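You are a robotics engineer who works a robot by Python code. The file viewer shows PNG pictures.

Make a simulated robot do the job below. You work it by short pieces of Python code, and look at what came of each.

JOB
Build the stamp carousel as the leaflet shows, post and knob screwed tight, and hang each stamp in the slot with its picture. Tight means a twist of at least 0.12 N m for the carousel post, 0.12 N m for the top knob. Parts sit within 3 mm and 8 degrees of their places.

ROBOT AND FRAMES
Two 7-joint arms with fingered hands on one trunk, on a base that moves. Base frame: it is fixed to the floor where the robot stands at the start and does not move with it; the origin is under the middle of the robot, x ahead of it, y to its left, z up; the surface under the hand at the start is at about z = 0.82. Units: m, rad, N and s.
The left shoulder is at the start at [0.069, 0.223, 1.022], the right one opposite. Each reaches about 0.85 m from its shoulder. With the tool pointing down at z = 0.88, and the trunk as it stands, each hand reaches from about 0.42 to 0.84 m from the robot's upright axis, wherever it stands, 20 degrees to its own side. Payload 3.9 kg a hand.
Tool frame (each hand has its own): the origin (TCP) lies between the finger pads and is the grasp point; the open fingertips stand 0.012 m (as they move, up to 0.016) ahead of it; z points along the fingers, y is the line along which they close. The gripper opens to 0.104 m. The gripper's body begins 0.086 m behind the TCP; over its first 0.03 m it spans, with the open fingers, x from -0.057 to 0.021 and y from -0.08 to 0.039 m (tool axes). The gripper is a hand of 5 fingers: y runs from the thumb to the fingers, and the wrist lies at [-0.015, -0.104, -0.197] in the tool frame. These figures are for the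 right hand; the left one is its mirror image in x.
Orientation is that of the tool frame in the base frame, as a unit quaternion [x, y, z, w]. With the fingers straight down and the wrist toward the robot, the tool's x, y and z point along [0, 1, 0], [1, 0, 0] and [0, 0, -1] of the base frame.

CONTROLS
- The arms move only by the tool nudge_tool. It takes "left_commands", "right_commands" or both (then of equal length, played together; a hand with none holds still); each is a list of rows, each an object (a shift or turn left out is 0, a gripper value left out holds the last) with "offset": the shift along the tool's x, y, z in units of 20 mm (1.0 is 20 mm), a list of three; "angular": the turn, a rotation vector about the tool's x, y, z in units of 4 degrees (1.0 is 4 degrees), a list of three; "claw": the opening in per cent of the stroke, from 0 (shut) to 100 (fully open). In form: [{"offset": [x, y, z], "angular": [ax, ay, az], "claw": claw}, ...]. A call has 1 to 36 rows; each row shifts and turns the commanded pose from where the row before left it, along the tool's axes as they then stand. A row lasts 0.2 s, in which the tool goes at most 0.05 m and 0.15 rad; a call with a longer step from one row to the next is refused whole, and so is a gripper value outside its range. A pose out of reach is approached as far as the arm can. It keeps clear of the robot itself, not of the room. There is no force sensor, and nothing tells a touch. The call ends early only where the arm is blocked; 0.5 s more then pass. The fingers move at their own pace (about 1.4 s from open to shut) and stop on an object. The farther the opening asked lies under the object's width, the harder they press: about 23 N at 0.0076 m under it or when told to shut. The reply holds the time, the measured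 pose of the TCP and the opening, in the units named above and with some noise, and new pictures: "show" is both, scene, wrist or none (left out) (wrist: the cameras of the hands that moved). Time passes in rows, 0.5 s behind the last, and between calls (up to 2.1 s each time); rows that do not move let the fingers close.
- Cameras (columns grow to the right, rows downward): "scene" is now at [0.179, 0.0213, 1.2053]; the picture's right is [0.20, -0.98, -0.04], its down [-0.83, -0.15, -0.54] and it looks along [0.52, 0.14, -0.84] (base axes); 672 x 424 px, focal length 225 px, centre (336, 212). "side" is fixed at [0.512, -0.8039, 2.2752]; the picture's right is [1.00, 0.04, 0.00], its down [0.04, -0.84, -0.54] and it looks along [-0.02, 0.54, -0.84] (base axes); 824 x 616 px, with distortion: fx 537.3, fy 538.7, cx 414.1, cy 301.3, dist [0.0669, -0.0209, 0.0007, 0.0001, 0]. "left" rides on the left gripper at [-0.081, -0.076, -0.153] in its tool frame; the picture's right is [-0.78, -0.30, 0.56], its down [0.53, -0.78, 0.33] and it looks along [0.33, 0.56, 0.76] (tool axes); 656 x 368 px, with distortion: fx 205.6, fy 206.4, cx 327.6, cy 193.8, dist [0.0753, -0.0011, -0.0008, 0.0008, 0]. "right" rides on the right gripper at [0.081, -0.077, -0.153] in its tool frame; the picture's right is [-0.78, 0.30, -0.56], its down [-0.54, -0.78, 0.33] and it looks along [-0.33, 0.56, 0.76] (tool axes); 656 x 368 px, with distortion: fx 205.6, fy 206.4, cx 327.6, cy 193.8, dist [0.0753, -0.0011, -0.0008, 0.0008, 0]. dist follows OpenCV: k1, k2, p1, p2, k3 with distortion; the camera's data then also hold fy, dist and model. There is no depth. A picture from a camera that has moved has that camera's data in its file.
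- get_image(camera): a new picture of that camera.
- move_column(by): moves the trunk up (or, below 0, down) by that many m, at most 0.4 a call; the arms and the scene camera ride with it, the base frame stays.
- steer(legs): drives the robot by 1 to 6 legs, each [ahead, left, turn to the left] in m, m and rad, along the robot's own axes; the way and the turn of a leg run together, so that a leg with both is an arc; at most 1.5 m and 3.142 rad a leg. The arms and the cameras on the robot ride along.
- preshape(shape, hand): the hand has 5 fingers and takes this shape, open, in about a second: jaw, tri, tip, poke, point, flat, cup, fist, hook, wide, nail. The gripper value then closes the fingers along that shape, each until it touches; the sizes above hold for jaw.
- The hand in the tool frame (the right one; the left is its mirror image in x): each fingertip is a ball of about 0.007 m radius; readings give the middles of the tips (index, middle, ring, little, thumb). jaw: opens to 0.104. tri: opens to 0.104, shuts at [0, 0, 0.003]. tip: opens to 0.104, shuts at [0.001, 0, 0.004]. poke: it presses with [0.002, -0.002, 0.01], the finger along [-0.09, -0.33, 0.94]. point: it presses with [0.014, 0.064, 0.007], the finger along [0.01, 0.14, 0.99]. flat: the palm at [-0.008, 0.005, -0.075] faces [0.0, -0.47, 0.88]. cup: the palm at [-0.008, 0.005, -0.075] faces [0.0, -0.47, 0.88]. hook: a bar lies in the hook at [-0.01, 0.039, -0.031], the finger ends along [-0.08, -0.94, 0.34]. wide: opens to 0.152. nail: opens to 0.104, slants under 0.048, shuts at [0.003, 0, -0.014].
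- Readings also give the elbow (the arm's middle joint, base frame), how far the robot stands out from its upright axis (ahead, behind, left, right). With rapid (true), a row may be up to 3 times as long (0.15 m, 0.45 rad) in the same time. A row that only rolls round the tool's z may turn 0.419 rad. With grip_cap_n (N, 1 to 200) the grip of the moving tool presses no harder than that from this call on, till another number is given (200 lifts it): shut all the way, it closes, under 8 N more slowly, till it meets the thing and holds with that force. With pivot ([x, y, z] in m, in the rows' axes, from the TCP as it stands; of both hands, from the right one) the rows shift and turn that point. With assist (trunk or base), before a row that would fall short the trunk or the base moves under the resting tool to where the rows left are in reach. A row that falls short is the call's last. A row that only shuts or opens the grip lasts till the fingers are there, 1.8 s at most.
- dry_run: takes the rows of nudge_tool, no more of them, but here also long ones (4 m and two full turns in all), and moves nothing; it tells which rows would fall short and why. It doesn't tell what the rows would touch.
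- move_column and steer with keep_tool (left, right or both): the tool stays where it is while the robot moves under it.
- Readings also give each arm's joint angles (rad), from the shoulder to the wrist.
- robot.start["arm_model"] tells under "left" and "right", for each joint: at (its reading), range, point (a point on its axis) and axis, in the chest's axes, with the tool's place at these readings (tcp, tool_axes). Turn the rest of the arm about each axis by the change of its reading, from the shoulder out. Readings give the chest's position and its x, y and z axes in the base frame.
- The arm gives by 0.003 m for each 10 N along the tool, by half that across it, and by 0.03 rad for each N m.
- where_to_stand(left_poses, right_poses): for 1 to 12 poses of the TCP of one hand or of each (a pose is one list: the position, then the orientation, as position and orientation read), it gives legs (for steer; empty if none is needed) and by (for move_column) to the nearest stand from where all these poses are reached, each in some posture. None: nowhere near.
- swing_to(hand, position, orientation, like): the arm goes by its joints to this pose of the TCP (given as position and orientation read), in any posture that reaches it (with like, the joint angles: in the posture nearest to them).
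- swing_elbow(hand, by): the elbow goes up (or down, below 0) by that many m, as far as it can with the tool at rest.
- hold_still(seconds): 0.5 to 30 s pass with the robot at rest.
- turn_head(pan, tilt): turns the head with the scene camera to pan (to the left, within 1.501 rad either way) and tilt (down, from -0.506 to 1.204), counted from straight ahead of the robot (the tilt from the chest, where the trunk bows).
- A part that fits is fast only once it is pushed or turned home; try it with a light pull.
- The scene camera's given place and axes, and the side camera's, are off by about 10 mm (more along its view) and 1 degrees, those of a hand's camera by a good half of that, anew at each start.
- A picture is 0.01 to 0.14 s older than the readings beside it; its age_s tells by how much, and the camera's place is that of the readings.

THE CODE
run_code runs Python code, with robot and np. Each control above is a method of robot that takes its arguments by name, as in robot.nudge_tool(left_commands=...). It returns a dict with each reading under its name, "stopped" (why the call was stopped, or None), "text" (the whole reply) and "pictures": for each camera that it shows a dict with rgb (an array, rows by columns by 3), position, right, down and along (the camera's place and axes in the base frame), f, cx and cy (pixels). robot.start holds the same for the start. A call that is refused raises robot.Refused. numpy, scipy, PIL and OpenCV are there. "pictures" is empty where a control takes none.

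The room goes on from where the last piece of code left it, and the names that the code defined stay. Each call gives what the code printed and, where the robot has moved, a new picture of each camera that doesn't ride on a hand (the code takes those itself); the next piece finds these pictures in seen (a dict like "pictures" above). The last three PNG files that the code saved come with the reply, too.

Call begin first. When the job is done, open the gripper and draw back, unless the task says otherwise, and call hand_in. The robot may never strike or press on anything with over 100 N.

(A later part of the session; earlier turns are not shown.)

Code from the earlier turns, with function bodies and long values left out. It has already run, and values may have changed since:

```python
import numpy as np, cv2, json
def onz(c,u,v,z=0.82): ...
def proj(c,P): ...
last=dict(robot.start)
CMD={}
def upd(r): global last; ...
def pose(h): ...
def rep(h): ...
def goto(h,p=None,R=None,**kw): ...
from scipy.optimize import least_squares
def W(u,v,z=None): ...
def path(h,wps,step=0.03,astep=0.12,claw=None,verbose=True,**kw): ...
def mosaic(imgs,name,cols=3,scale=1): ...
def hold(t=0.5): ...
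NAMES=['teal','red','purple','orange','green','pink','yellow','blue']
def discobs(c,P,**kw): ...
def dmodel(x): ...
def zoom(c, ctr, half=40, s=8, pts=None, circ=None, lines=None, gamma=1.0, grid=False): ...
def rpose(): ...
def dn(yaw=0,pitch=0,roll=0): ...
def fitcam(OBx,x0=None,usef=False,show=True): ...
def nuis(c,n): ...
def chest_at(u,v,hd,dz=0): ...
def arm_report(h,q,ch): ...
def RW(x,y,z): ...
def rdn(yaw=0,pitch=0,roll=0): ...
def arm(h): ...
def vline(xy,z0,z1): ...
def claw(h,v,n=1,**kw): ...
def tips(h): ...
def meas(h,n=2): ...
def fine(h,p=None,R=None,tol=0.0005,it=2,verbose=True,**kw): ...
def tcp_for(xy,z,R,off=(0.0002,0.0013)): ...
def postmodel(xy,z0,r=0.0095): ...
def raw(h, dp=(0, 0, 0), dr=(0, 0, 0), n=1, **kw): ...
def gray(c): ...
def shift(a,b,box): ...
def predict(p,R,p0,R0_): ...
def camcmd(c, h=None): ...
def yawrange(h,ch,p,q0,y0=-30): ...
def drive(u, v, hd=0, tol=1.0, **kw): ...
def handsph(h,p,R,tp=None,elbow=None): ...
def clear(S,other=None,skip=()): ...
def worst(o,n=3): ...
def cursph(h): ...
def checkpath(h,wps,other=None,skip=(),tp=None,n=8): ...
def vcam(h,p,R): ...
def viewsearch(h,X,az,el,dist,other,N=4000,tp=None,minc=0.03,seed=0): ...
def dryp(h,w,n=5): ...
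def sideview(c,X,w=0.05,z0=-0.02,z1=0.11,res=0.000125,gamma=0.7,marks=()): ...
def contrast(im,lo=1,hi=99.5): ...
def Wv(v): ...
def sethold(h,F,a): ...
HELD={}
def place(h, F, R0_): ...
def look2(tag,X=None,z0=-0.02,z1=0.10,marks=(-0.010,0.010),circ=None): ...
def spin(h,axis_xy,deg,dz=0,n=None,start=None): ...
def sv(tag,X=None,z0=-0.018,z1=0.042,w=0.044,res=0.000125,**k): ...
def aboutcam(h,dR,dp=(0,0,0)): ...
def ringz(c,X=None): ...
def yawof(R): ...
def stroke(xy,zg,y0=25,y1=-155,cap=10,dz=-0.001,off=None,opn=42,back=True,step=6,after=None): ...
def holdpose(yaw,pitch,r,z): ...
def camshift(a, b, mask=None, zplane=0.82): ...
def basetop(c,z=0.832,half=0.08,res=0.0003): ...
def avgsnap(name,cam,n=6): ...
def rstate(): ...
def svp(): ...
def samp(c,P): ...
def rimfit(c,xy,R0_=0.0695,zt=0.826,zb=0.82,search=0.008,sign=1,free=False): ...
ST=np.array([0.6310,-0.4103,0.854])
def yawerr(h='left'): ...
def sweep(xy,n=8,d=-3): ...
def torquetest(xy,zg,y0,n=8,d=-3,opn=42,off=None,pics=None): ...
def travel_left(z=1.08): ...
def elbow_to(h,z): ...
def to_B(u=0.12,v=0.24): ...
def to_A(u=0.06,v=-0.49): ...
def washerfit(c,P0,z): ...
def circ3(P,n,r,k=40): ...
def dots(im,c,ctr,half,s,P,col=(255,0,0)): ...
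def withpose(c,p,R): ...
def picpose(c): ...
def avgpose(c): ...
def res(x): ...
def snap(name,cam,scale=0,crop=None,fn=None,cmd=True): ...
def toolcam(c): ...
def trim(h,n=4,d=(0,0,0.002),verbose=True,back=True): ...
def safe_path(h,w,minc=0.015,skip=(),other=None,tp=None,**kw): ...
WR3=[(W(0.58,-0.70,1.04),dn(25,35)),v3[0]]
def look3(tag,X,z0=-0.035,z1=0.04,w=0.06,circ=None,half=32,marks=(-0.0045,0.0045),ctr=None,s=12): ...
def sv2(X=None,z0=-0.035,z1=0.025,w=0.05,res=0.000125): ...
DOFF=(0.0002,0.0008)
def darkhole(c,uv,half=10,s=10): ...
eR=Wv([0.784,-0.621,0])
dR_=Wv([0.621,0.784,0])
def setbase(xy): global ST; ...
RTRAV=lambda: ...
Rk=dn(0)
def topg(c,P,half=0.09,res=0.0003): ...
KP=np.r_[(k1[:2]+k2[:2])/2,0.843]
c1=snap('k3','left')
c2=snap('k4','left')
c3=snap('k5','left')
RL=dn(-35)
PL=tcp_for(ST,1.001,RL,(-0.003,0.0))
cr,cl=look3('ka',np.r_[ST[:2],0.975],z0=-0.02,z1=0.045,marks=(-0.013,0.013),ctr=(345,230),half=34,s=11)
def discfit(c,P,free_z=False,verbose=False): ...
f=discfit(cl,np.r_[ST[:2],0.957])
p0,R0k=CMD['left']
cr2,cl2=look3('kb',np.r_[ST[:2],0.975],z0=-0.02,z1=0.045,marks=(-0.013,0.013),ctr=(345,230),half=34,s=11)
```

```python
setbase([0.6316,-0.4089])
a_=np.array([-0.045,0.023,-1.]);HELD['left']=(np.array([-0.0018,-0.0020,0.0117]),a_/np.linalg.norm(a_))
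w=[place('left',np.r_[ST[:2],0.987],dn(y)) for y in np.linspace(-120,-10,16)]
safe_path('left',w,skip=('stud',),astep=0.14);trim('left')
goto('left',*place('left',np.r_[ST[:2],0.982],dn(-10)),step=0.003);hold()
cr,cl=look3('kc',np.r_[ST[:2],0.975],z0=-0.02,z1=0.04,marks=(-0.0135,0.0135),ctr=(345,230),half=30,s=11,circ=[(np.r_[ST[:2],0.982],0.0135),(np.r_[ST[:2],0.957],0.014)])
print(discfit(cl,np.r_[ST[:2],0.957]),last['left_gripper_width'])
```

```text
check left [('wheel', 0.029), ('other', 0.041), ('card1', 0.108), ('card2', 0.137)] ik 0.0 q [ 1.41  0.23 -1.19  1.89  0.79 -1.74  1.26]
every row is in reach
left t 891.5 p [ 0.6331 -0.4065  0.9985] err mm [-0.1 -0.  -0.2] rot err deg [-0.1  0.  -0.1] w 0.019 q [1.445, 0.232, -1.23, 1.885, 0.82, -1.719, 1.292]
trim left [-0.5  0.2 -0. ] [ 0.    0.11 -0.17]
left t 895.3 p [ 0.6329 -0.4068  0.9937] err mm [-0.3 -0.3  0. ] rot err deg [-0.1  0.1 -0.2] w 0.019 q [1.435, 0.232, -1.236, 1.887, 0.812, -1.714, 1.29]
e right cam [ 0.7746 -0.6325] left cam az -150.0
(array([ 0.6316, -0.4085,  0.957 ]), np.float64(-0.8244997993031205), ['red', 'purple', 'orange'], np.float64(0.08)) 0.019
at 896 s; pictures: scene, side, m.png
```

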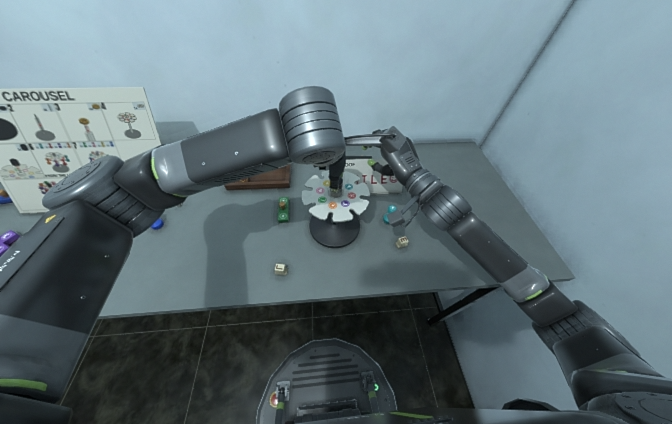

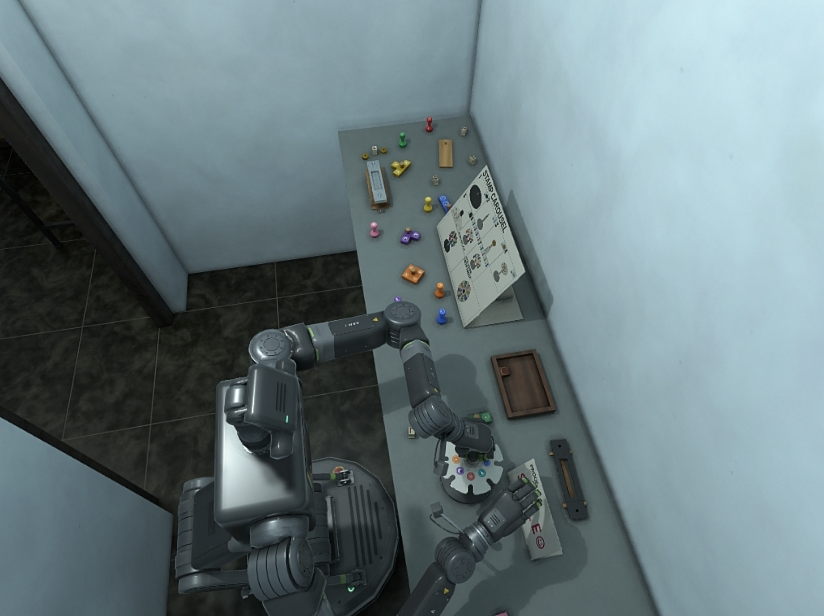

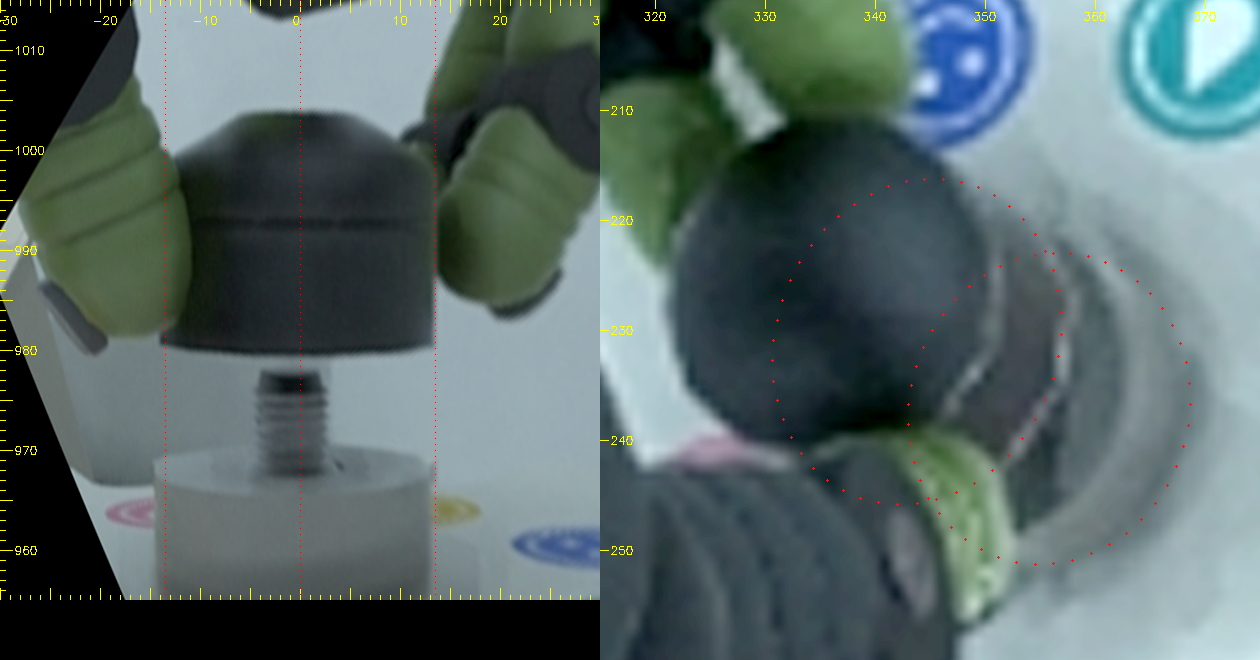

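```python
KA=ST-eR*0.0003
def svk(): return sv2(X=np.r_[ST[:2],0.975],z0=-0.014,z1=0.033,w=0.04,res=0.0001)
ims=[]
for z in(0.978,0.9755,0.9735,0.9715):
    goto('left',*place('left',np.r_[KA[:2],z],dn(-10)),step=0.001);ims.append(svk())
    if pose('left')[0][2]-CMD['left'][0][2]>0.0022: break
mosaic(ims,'m.png',4)
```

```text
left t 897.2 p [ 0.6331 -0.4043  0.9887] err mm [ 0.2  2.  -1. ] rot err deg [-0.1  0.1 -0.1] w 0.019 q [1.428, 0.236, -1.241, 1.89, 0.803, -1.707, 1.29]
left t 898.1 p [ 0.6341 -0.4051  0.9869] err mm [ 1.2  1.2 -0.3] rot err deg [-0.1  0.1 -0.3] w 0.019 q [1.422, 0.236, -1.244, 1.888, 0.798, -1.703, 1.29]
left t 898.9 p [ 0.6338 -0.4045  0.9847] err mm [ 0.9  1.8 -0.5] rot err deg [ 0.   0.  -0.1] w 0.0191 q [1.419, 0.237, -1.246, 1.89, 0.794, -1.702, 1.292]
left t 899.6 p [ 0.6338 -0.4057  0.9842] err mm [0.9 0.6 1. ] rot err deg [ 0.   0.  -0.1] w 0.0204 q [1.419, 0.236, -1.248, 1.888, 0.792, -1.702, 1.292]
at 900 s; pictures: scene, side, m.png
```

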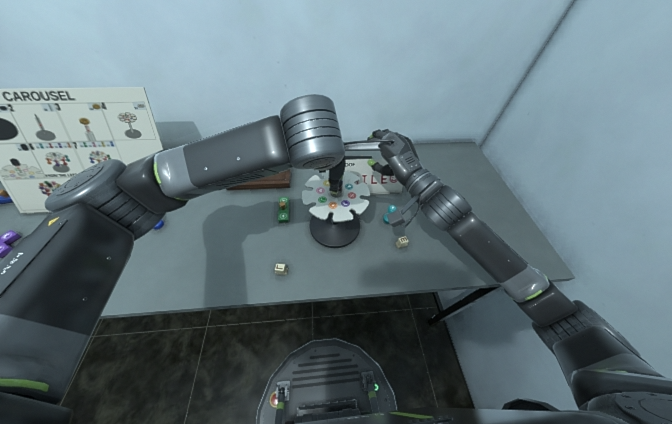

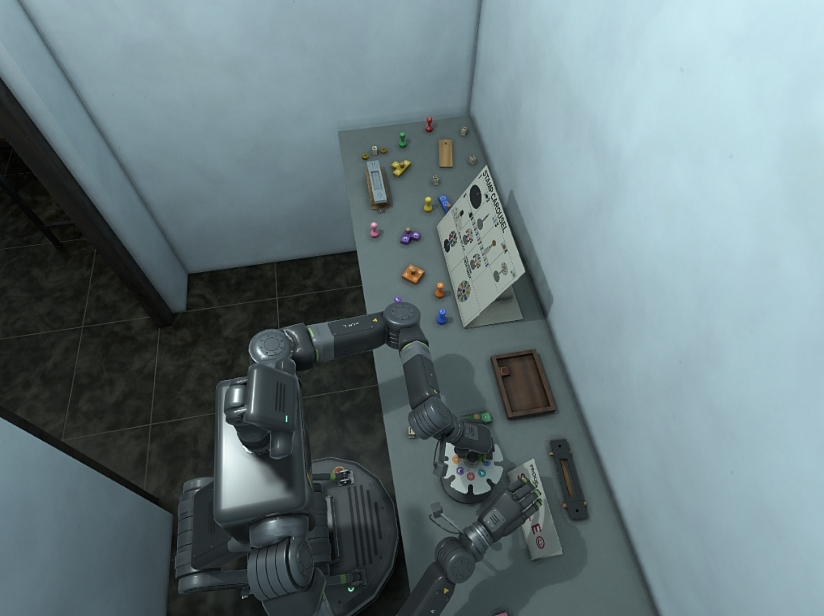

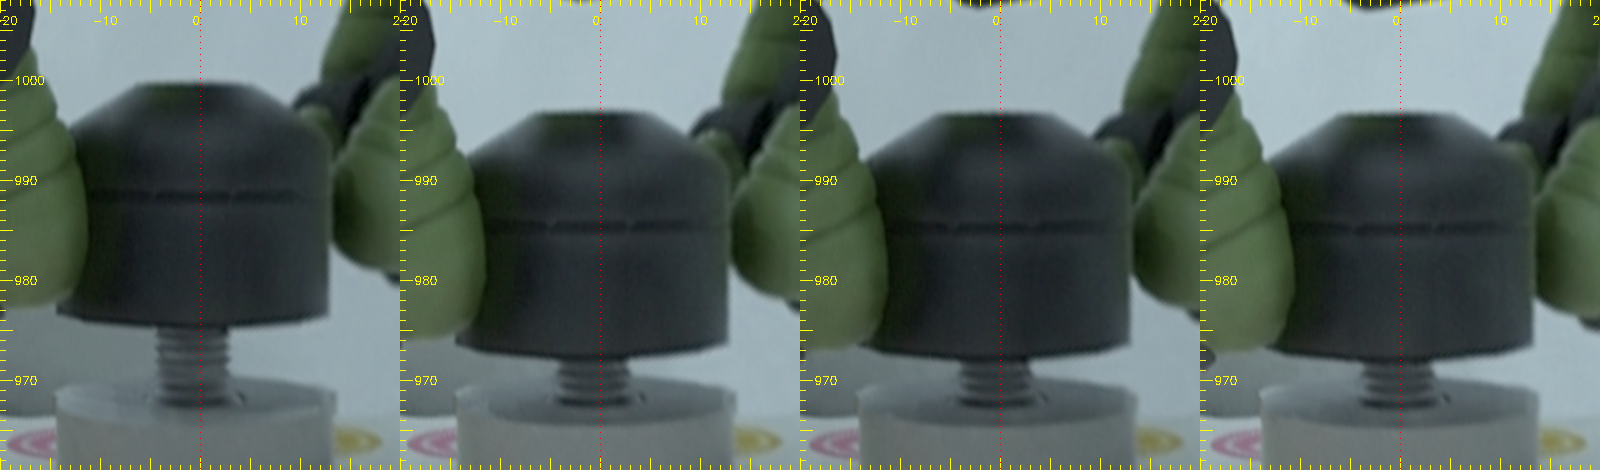

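```python
raw('left',(0,0,0.001));ims=[]
path('left',spin('left',KA,-30,-0.0001,8),astep=0.14);ims.append(svk())
path('left',spin('left',KA,-120,-0.0005,24),astep=0.14);ims.append(svk())
raw('left',(0,0,0.0045),n=4);hold();rep('left');ims.append(svk())
raw('left',(0,0,-0.002),n=2);hold();rep('left')
claw('left',44);hold();ims.append(svk())
mosaic(ims,'m.png',4)
```

```text
left t 901.9 p [ 0.6333 -0.4063  0.9857] err mm [-0.6  1.2  1.6] rot err deg [0.1 0.  0.3] w 0.0193 q [1.398, 0.353, -1.201, 1.859, 1.018, -1.379, 0.742]
left t 907.1 p [ 0.6297 -0.4122  0.9856] err mm [-1.5 -0.5  2. ] rot err deg [-0.3  0.1 -0.1] w 0.0181 q [1.644, -0.075, -1.454, 0.785, 2.147, -1.894, -1.777]
left t 908.6 p [ 0.6308 -0.4124  0.9865] err mm [-0.4 -0.7 -1.6] rot err deg [-0.2  0.2 -0.1] w 0.0188 q [1.669, -0.075, -1.496, 0.785, 2.19, -1.881, -1.782]
left t 909.9 p [ 0.6308 -0.4122  0.9859] err mm [-0.4 -0.5 -0.2] rot err deg [-0.2  0.2 -0.1] w 0.0192 q [1.667, -0.075, -1.496, 0.785, 2.189, -1.881, -1.784]
at 912 s; pictures: scene, side, m.png
```

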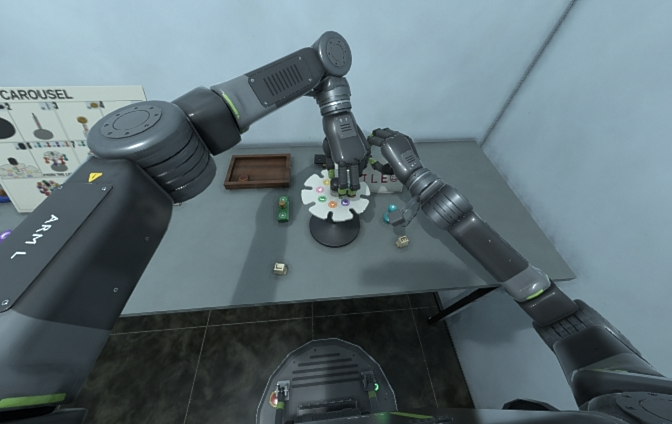

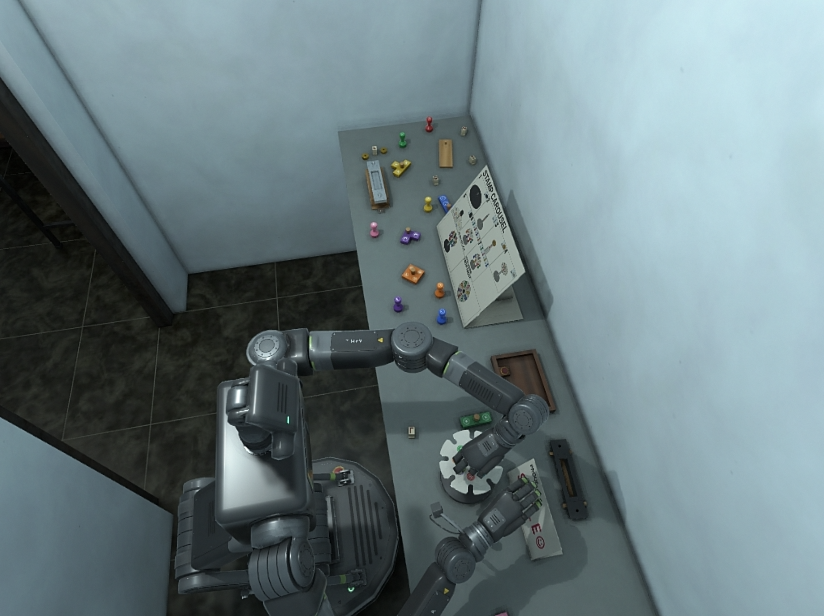

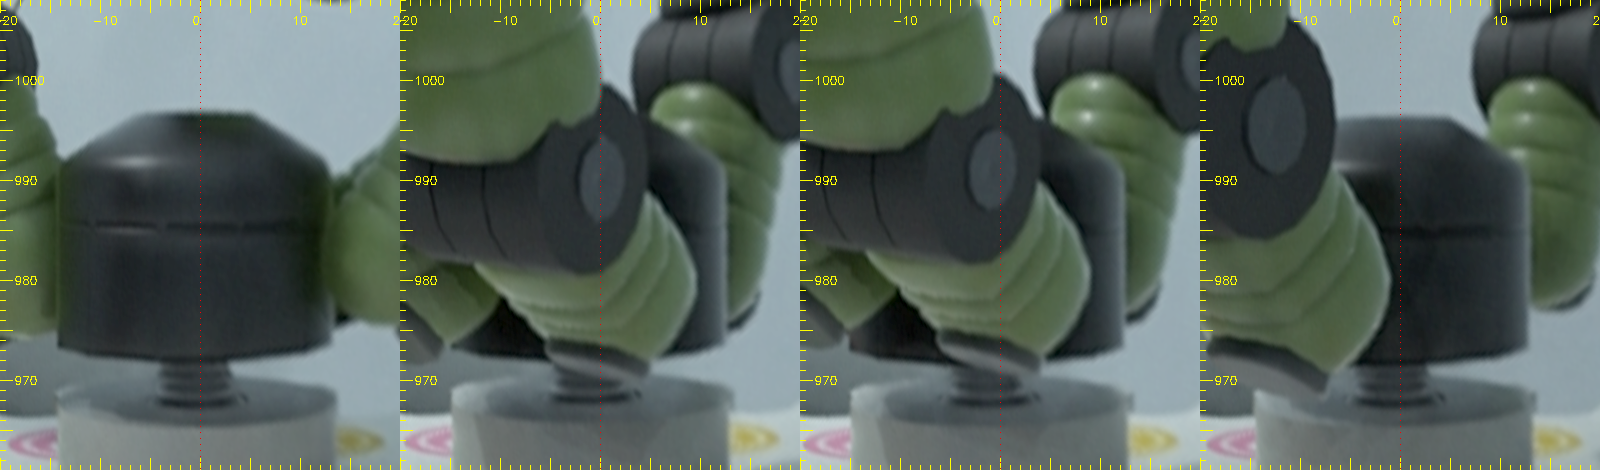

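```python
KOFF=(0,-0.0008)
def turnto(xy,zg,y1,off):
    ya=yawof(CMD['left'][1]);ya=ya-360 if ya>90 else ya
    path('left',[(tcp_for(xy,zg,dn(k),off),dn(k)) for k in np.linspace(ya,y1,max(2,int(abs(y1-ya)/7.5)+2))[1:]],astep=0.14,verbose=False)
print(checkpath('left',[(tcp_for(KA,0.981,dn(k),KOFF),dn(k)) for k in np.linspace(-160,10,18)],n=1,skip=('stud',))['other'])
zg=0.9855;ims=[]
turnto(KA,zg,10,KOFF)
for k in range(4):
    if last['left_elbow'][2]>1.24: upd(robot.swing_elbow(hand='left',by=-0.06))
    trim('left',2);ims.append(svk())
    stroke(KA,zg,y0=10,y1=-155,cap=9,dz=-0.0006,off=KOFF,opn=44);zg-=0.0006
hold();ims.append(svk());arm('left')
mosaic(ims,'m.png',5)
```

```text
check left [('wheel', 0.011), ('other', 0.041), ('card1', 0.086), ('card2', 0.117)] ik 0.0001 q [ 2.07  0.09 -1.92  1.79  1.31 -1.37  1.93]
0.041204877822290605
trim left [-1.9 -0.4  0.5] [0.06 0.09 0.2 ]
w 0.0164 0.0178 tips [[-9.0, 15.0], [8.0, 16.0], [0.0, -21.0]] [[-9.0, 16.0], [10.0, 16.0], [0.0, -19.0]]
left t 929.0 p [ 0.6313 -0.4085  0.9851] err mm [0.6 0.8 0.2] rot err deg [-0.3  0.1  0.1] w 0.0178 q [1.635, 0.009, -1.417, 0.922, 2.131, -1.796, -1.674]
trim left [ 1.3 -0.5  0.9] [-0.21 -0.13 -0.04]
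w 0.0169 0.0163 tips [[-9.0, 15.0], [9.0, 16.0], [0.0, -20.0]] [[-10.0, 15.0], [9.0, 16.0], [0.0, -20.0]]
left t 947.6 p [ 0.6303 -0.4098  0.9848] err mm [-0.4 -0.5  0.5] rot err deg [-0.2  0.1  0.2] w 0.0163 q [1.595, 0.003, -1.332, 0.93, 2.054, -1.831, -1.642]
trim left [-1.3  0.4  0.4] [ 0.19  0.09 -0.06]
w 0.0201 0.0203 tips [[-9.0, 15.0], [9.0, 15.0], [-1.0, -22.0]] [[-8.0, 16.0], [9.0, 15.0], [-1.0, -20.0]]
left t 965.1 p [ 0.6296 -0.4105  0.9836] err mm [-1.1 -1.2 -0.1] rot err deg [-0.4 -0.1 -0. ] w 0.0203 q [1.607, 0.003, -1.361, 0.922, 2.08, -1.82, -1.663]
trim left [ 0.3 -0.5  0.7] [-0.25 -0.32  0.12]
w 0.0183 0.0169 tips [[-9.0, 14.0], [9.0, 17.0], [-0.0, -20.0]] [[-9.0, 14.0], [9.0, 17.0], [-0.0, -19.0]]
left t 982.3 p [ 0.6309 -0.4096  0.9836] err mm [ 0.2 -0.3  0.5] rot err deg [-0.1  0.4  0.3] w 0.0169 q [1.607, 0.003, -1.365, 0.92, 2.08, -1.82, -1.655]
left elbow [ 0.41  -0.249  1.224] out [0.588, 0.388, 0.3, 0.521]
at 990 s; pictures: scene, side, m.png
```

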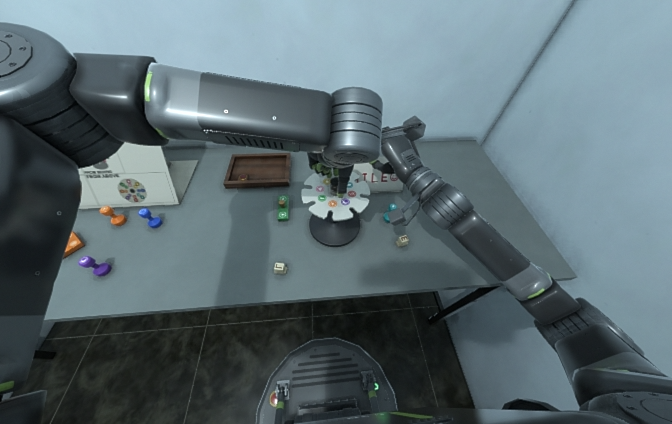

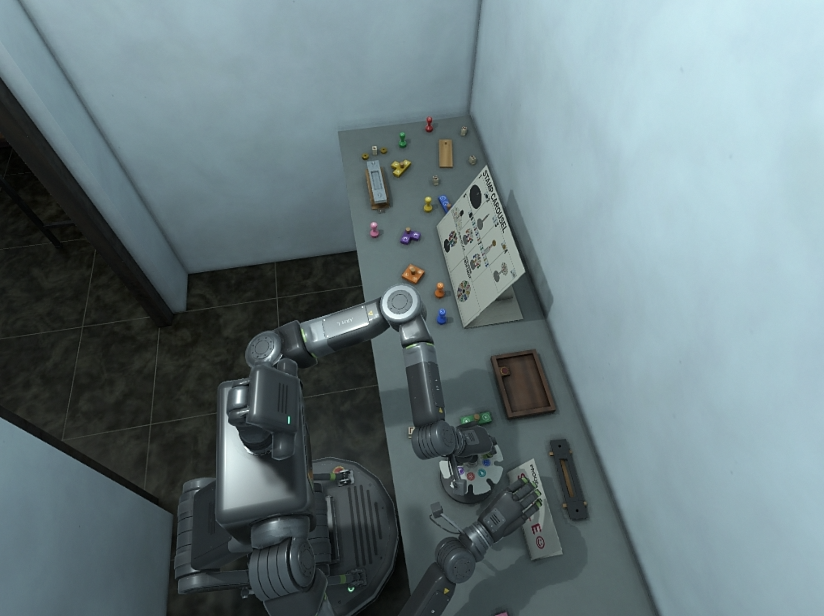

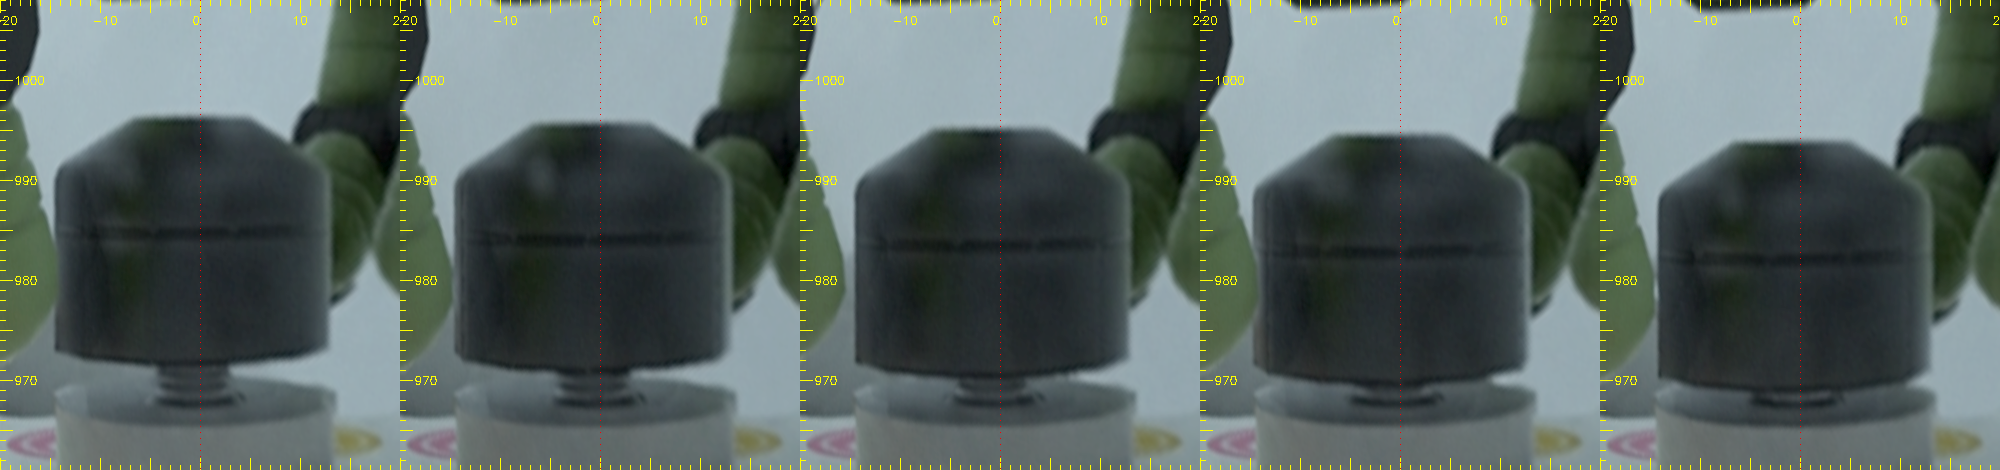

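```python
ims=[]
for k in range(2):
    if last['left_elbow'][2]>1.22: upd(robot.swing_elbow(hand='left',by=-0.06))
    trim('left',2)
    stroke(KA,zg,y0=10,y1=-155,cap=9,dz=-0.0006,off=KOFF,opn=44);zg-=0.0006;hold();ims.append(svk())
print(zg)
mosaic(ims,'m.png',5)
```

```text
trim left [-0.1 -0.4  0.7] [0.06 0.24 0.08]
w 0.0187 0.0195 tips [[-9.0, 15.0], [9.0, 16.0], [-1.0, -21.0]] [[-8.0, 16.0], [9.0, 16.0], [0.0, -20.0]]
left t 1001.3 p [ 0.6307 -0.4092  0.9831] err mm [-0.   0.1  0.6] rot err deg [-0.3  0.1  0.1] w 0.0195 q [1.571, -0.003, -1.297, 0.923, 2.016, -1.848, -1.644]
trim left [ 0.3  0.4 -0.1] [ 0.01 -0.21 -0.19]
w 0.0188 0.019 tips [[-8.0, 14.0], [9.0, 17.0], [-0.0, -20.0]] [[-8.0, 14.0], [8.0, 16.0], [-1.0, -20.0]]
left t 1019.4 p [ 0.6298 -0.4088  0.9827] err mm [-0.9  0.5  0.8] rot err deg [-0.3  0.3  0.3] w 0.019 q [1.585, 0.002, -1.309, 0.932, 2.033, -1.84, -1.635]
0.9818999999999998
at 1027 s; pictures: scene, side, m.png
```

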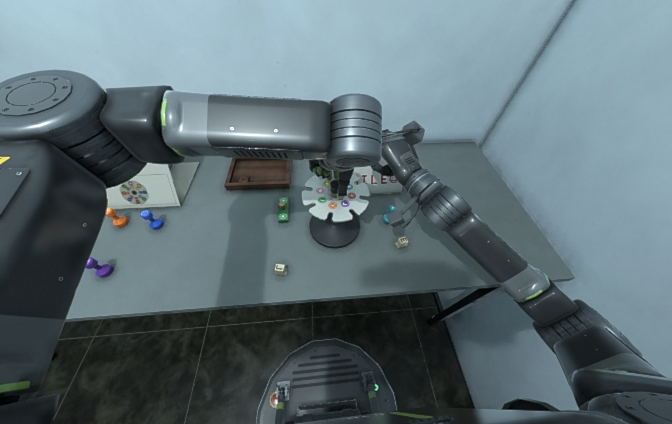

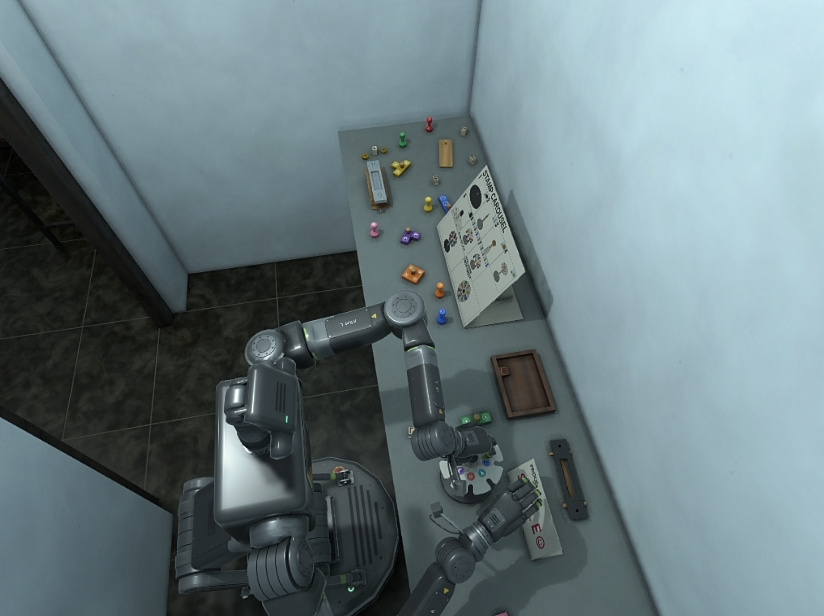

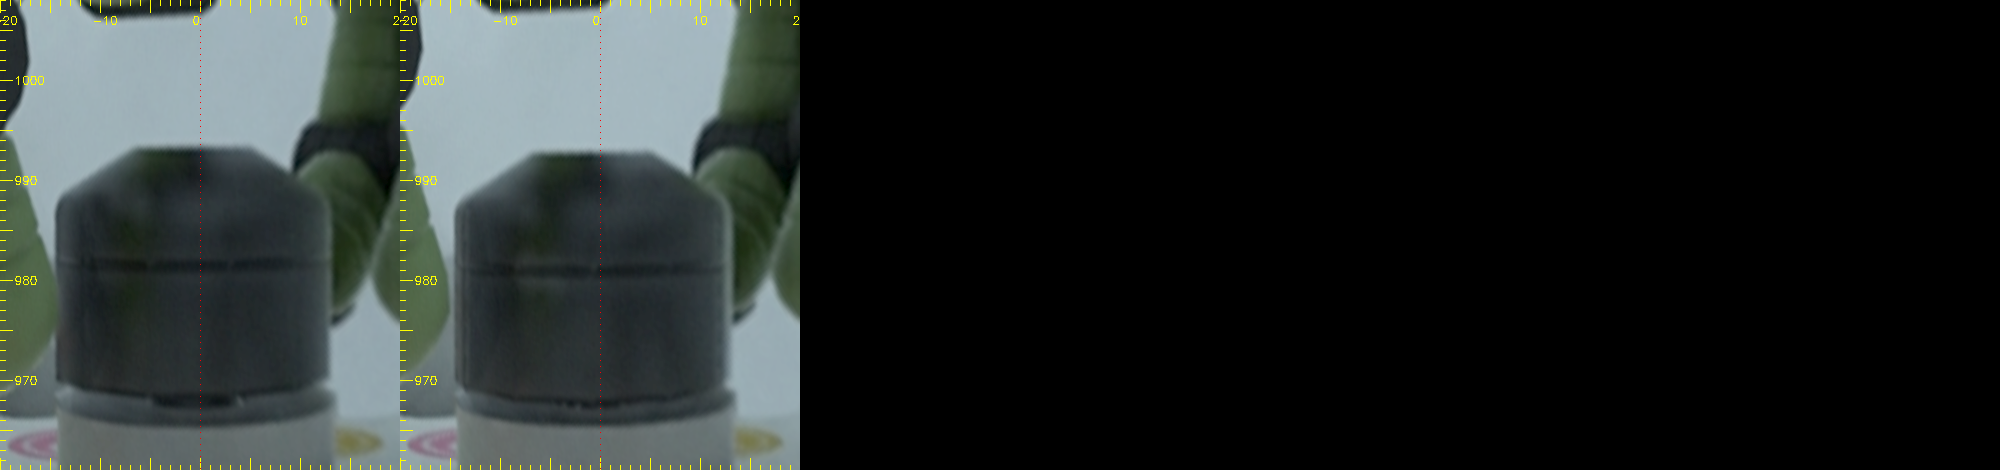

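```python
def wheelsph():
    o=[]
    for r in np.arange(0.02,0.081,0.01):
        for a in np.linspace(0,2*np.pi,int(r*600),endpoint=False): o.append([ST[0]+r*np.cos(a),ST[1]+r*np.sin(a),0.955,0.005])
    return np.array(o)
turnto(KA,zg,-50,KOFF)
safe_path('right',[WR3[0],(W(0.49,-0.76,1.00),dn(35,12))],step=0.022,astep=0.08)
upd(robot.preshape(shape='flat',hand='right'));hold(1)
yaw,pit=47,11
wr=[holdpose(58,5,0.115,0.94),holdpose(52,6,0.085,0.89),holdpose(yaw,pit,0.044,0.852)]
oth=np.r_[cursph('left'),wheelsph()]
b=checkpath('right',wr+[holdpose(yaw,pit,0.044,0.838)],other=oth,skip=('base','wheel'));print(b['teal'],b['dieE'],b['other'])
dryp('right',wr);print(proj(vcam('right',*holdpose(yaw,pit,0.044,0.838)),np.r_[ST[:2],0.98]))
```

```text
check right [('wheel', 0.043), ('card2', 0.047), ('other', 0.061), ('card1', 0.065)] ik 0.0 q [ 1.02  1.41 -0.84  2.18  1.46 -0.88  0.15]
every row is in reach
right t 1032.9 p [ 0.6538 -0.6228  0.9967] err mm [-1.2  0.7 -3.3] rot err deg [ 0.3 -0.4  0.1] w 0.0261 q [0.976, 1.419, -0.808, 2.189, 1.45, -0.862, 0.145]
check right [('table', 0.01), ('other', 0.022), ('stud', 0.023), ('dieE', 0.03)] ik 0.0 q [ 0.53  1.14 -1.05  2.27  0.65 -0.65  0.38]
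0.03595803444501895 0.03013223787597691 0.02244565342204208
every row is in reach
[525.4612 -18.8522]
at 1035 s; pictures: scene, side
```

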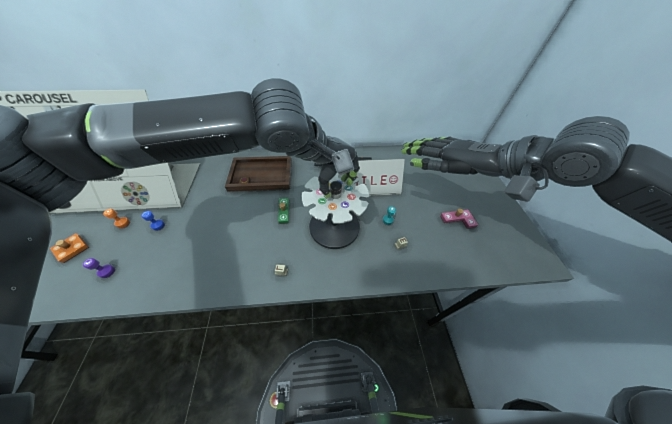

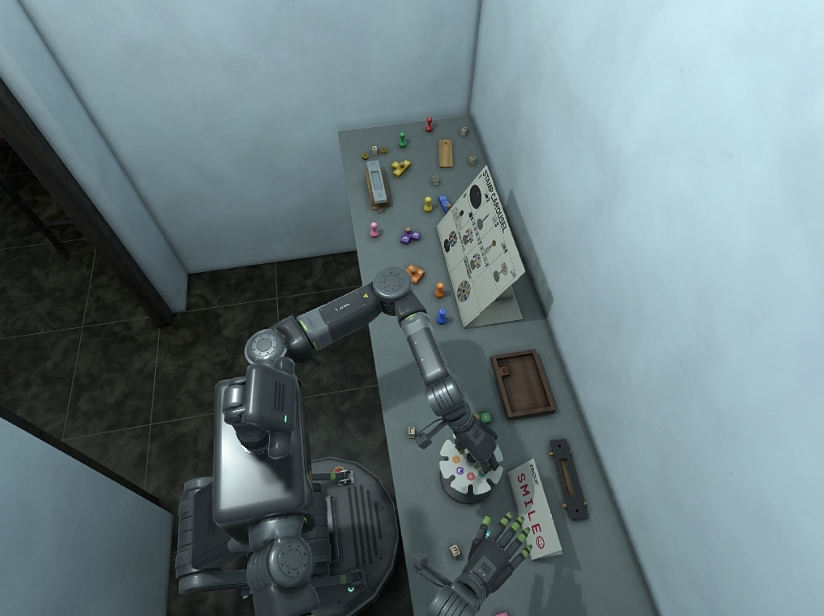

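```python
import inspect
yaw,pit=47,11; wr=[holdpose(58,5,0.115,0.94),holdpose(52,6,0.085,0.89),holdpose(47,11,0.044,0.852)]
path('right',wr,step=0.015,astep=0.08); trim('right'); rstate()
```

```text
right t 1039.1 p [ 0.5518 -0.5281  0.8122] err mm [ 0.8  1.4 -0.4] rot err deg [ 0.1 -0.1  0.3] w 0.0959 q [0.571, 1.162, -1.045, 2.304, 0.698, -0.665, 0.379]
trim right [ 0.4  1.3 -0.8] [ 0.11 -0.15  0.27]
cmd tip z 852.0 err [1.1 1.4 0.6] [ 0.2 -0.1 -0.3] tip z [856.8 852.5 855.8] tool [[12.6, -25.3], [-10.8, -18.9], [-32.3, -23.9]]
at 1042 s; pictures: scene, side
```

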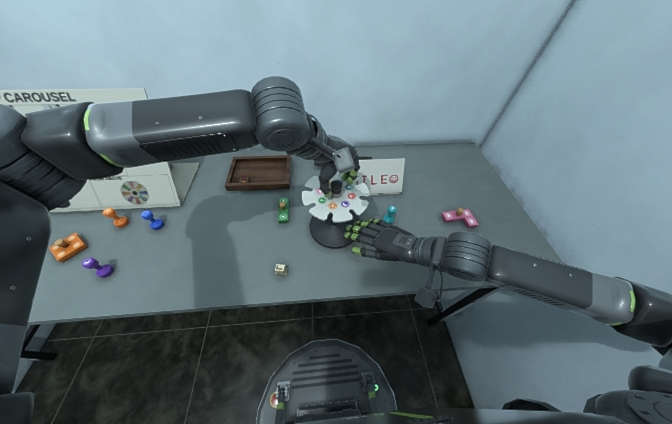

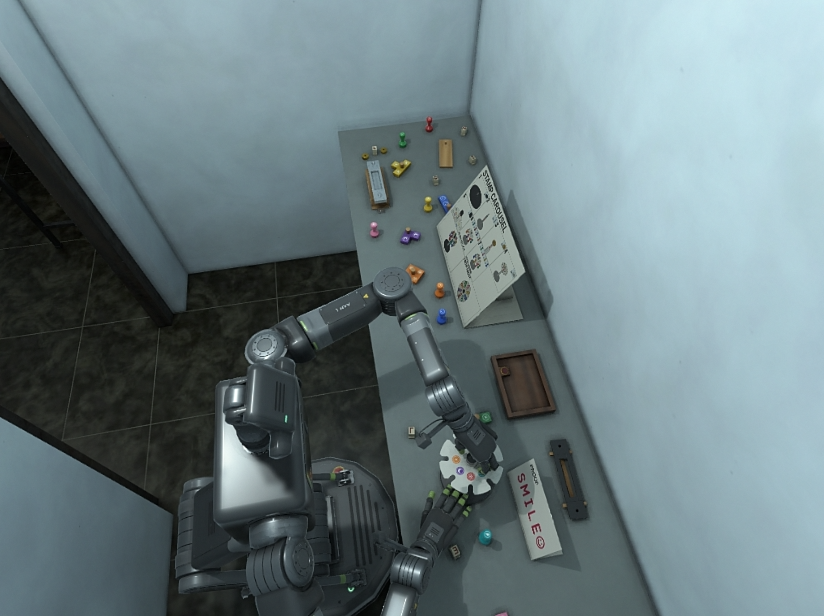

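```python
goto('right',*holdpose(yaw,pit,0.044,0.836),step=0.003,verbose=False);rstate()
goto('right',*holdpose(yaw,pit,0.044,0.827),step=0.003,verbose=False);rstate()
cl=snap('l','left');cr=snap('r','right')
mosaic([cl,cr],'a.png',cols=1,scale=2)
print(tips('left').round(4), last['left_gripper_width'], yawof(CMD['left'][1]))
```

```text
cmd tip z 836.0 err [-1.2 -1.  -0.3] [ 0.4 -0.2 -0.2] tip z [840.1 837.3 839.1] tool [[12.6, -25.3], [-11.1, -20.2], [-32.3, -23.9]]
cmd tip z 827.0 err [ 0.8 -1.   3.6] [ 1.2 -1.1 -0.2] tip z [836.8 836.5 836. ] tool [[12.6, -25.3], [-11.2, -22.2], [-32.3, -23.9]]
[[-0.0089  0.0305  0.0037]
 [ 0.0076  0.03    0.0045]
 [ 0.0249 -0.0071 -0.055 ]
 [ 0.0371 -0.0092 -0.0609]
 [-0.0004 -0.0317  0.0028]] 0.0462 -50.00000000000001
at 1045 s; pictures: scene, side, a.png
```

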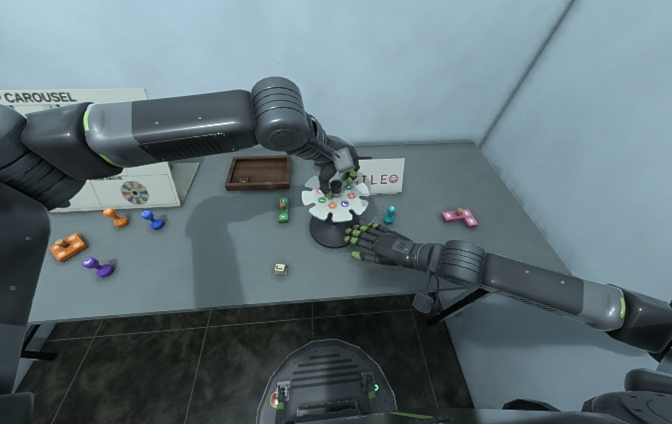

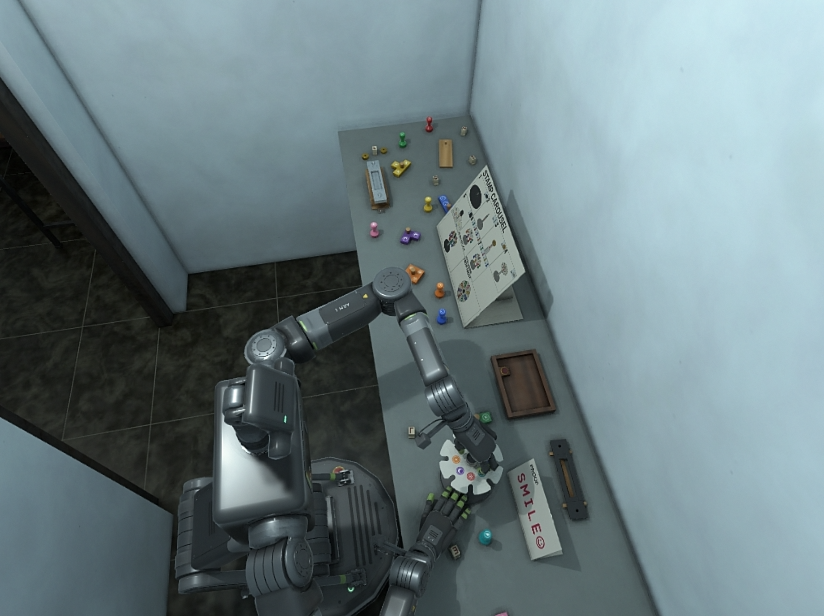

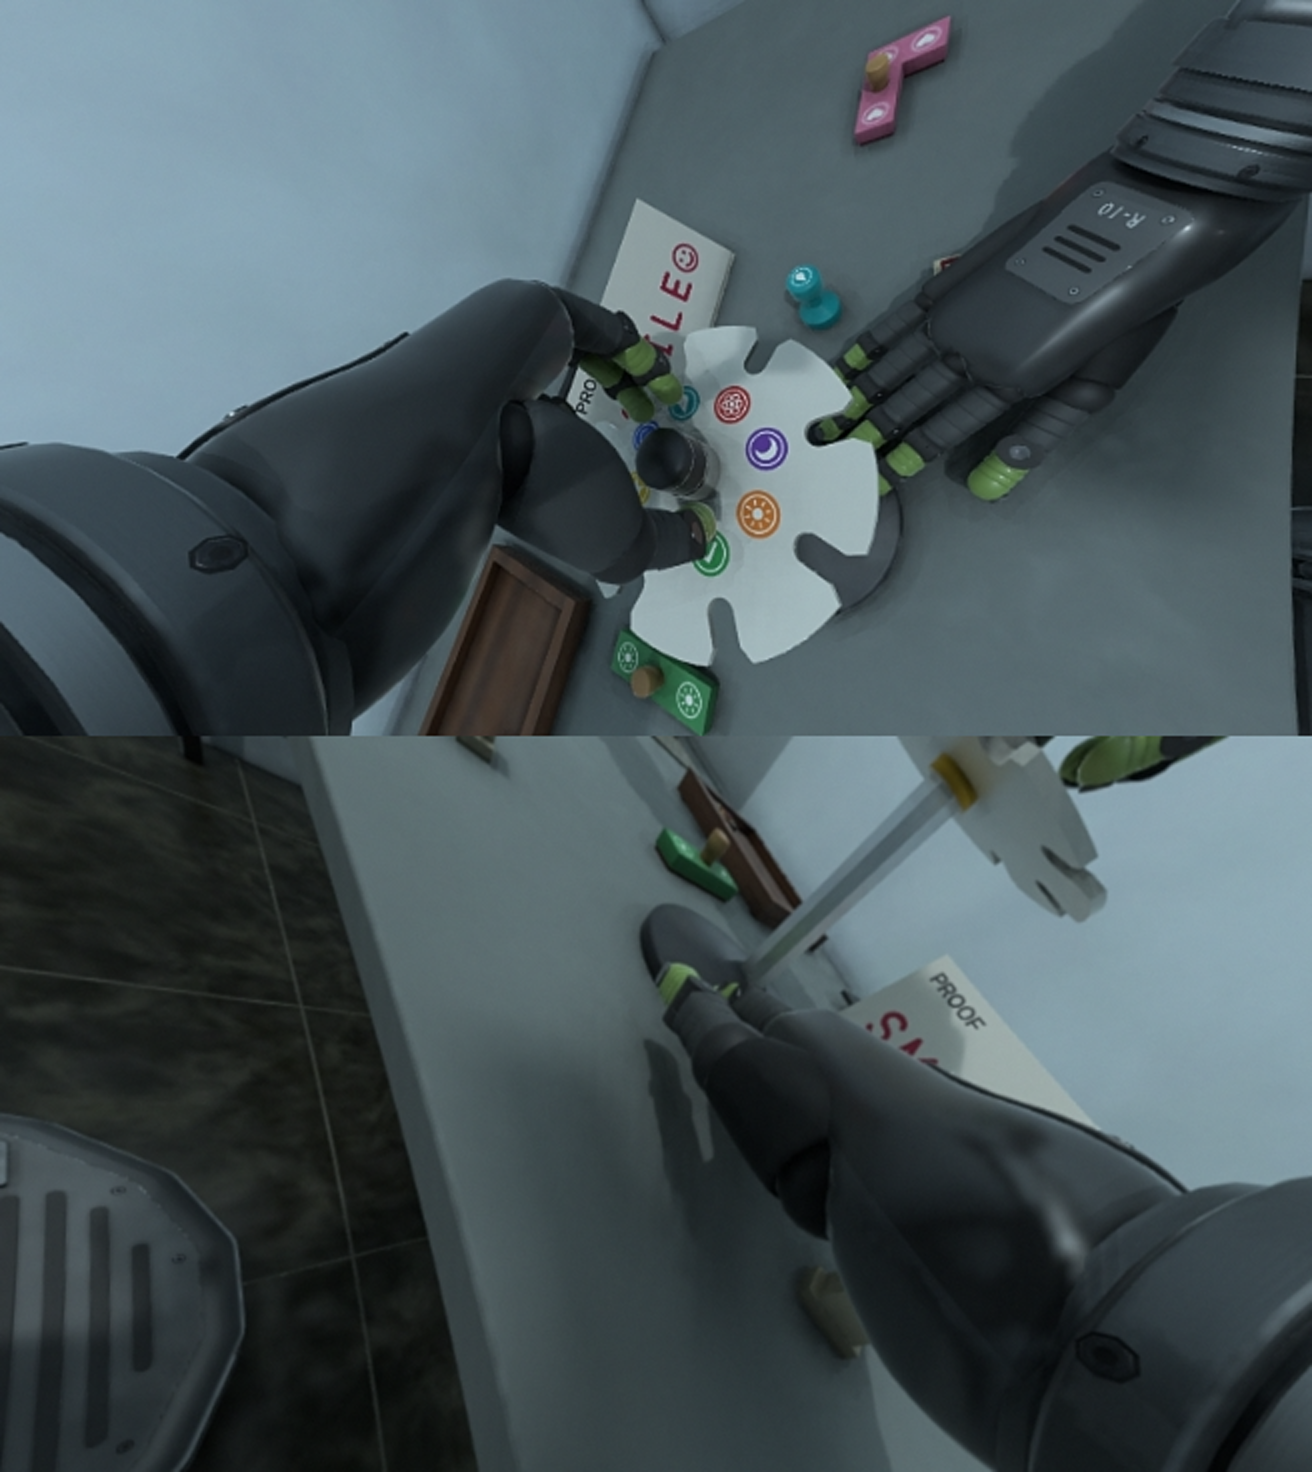

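```python
def mstroke(y0,y1,cap=12,d=-10,zg_=0.9815,thr=0.0028):
    turnto(KA,zg_,y0,KOFF)
    claw('left',0,grip_cap_n=6);hold(0.5);claw('left',0,grip_cap_n=cap);hold(0.5)
    t0=tips('left')[[0,1,4],:2].copy();print('w',last['left_gripper_width'],(t0*1000).round(1).tolist())
    y=y0;out=[]
    while y>y1:
        path('left',spin('left',KA,d,0,2),verbose=False,astep=0.14);y+=d
        t=tips('left')[[0,1,4],:2];e=yawerr();p,R=pose('left')
        print(y,'lag',round(e,2),'dtips',((t-t0)*1000).round(1).ravel().tolist(),'w',last['left_gripper_width'],'xy',((p-CMD['left'][0])*1000).round(1))
        if np.abs(t-t0).max()>thr: print('tips moved');break
    return y
zs=[]
def kz(s=8,half=32):
    c=snap('k','left');return zoom(c,np.r_[KA[:2],0.982],half,s,gamma=0.6)
y=mstroke(10,-110)
a=kz();b=svp();claw('left',44);c_=kz()
mosaic([a,b,c_],'a.png',cols=3)
```

```text
w 0.0195 [[-8.8, 14.1], [9.3, 15.8], [-0.5, -19.2]]
0 lag 0.06 dtips [-0.6, 1.1, 0.0, 0.0, 0.0, 0.0] w 0.0194 xy [-0.8 -0.8  1. ]
-10 lag 0.21 dtips [-0.3, 0.2, 0.3, 1.6, 1.8, -0.1] w 0.0194 xy [-0.6 -0.6  1.8]
-20 lag 0.33 dtips [-0.3, 0.2, -0.5, 0.2, 0.6, -1.1] w 0.0188 xy [-0.4 -0.5  1.8]
-30 lag 0.19 dtips [-0.3, 0.2, -0.5, 0.2, 0.6, -1.1] w 0.0186 xy [-0.7 -0.3  1.9]
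-40 lag 0.18 dtips [-0.3, 0.2, -0.5, 0.2, 0.6, -1.1] w 0.0186 xy [-0.6 -0.6  1.8]
-50 lag 0.37 dtips [-0.3, 0.2, -0.5, 0.2, 0.6, -1.1] w 0.0186 xy [-0.9 -0.5  1.8]
-60 lag 0.08 dtips [-0.3, 0.2, -0.5, 0.2, 0.6, -1.1] w 0.0185 xy [-0.1 -2.   1.9]
-70 lag 0.22 dtips [0.6, -1.2, -0.7, -0.9, 0.6, -1.1] w 0.0184 xy [ 0.1 -1.8  1.9]
-80 lag 0.36 dtips [0.6, -1.2, -0.7, -0.9, 0.0, -0.8] w 0.0184 xy [-0.  -1.7  1.9]
-90 lag 0.1 dtips [0.6, -1.2, -0.7, -0.9, 0.5, -0.5] w 0.0192 xy [-1.  -1.6  0.6]
-100 lag 0.25 dtips [0.6, -1.2, -0.7, -0.9, 0.5, -0.5] w 0.0193 xy [-1.1 -1.3  0.5]
-110 lag 0.23 dtips [0.6, -1.2, -0.7, -0.9, 0.5, -0.5] w 0.0193 xy [-2.5 -0.1  0.3]
at 1064 s; pictures: scene, side, a.png
```

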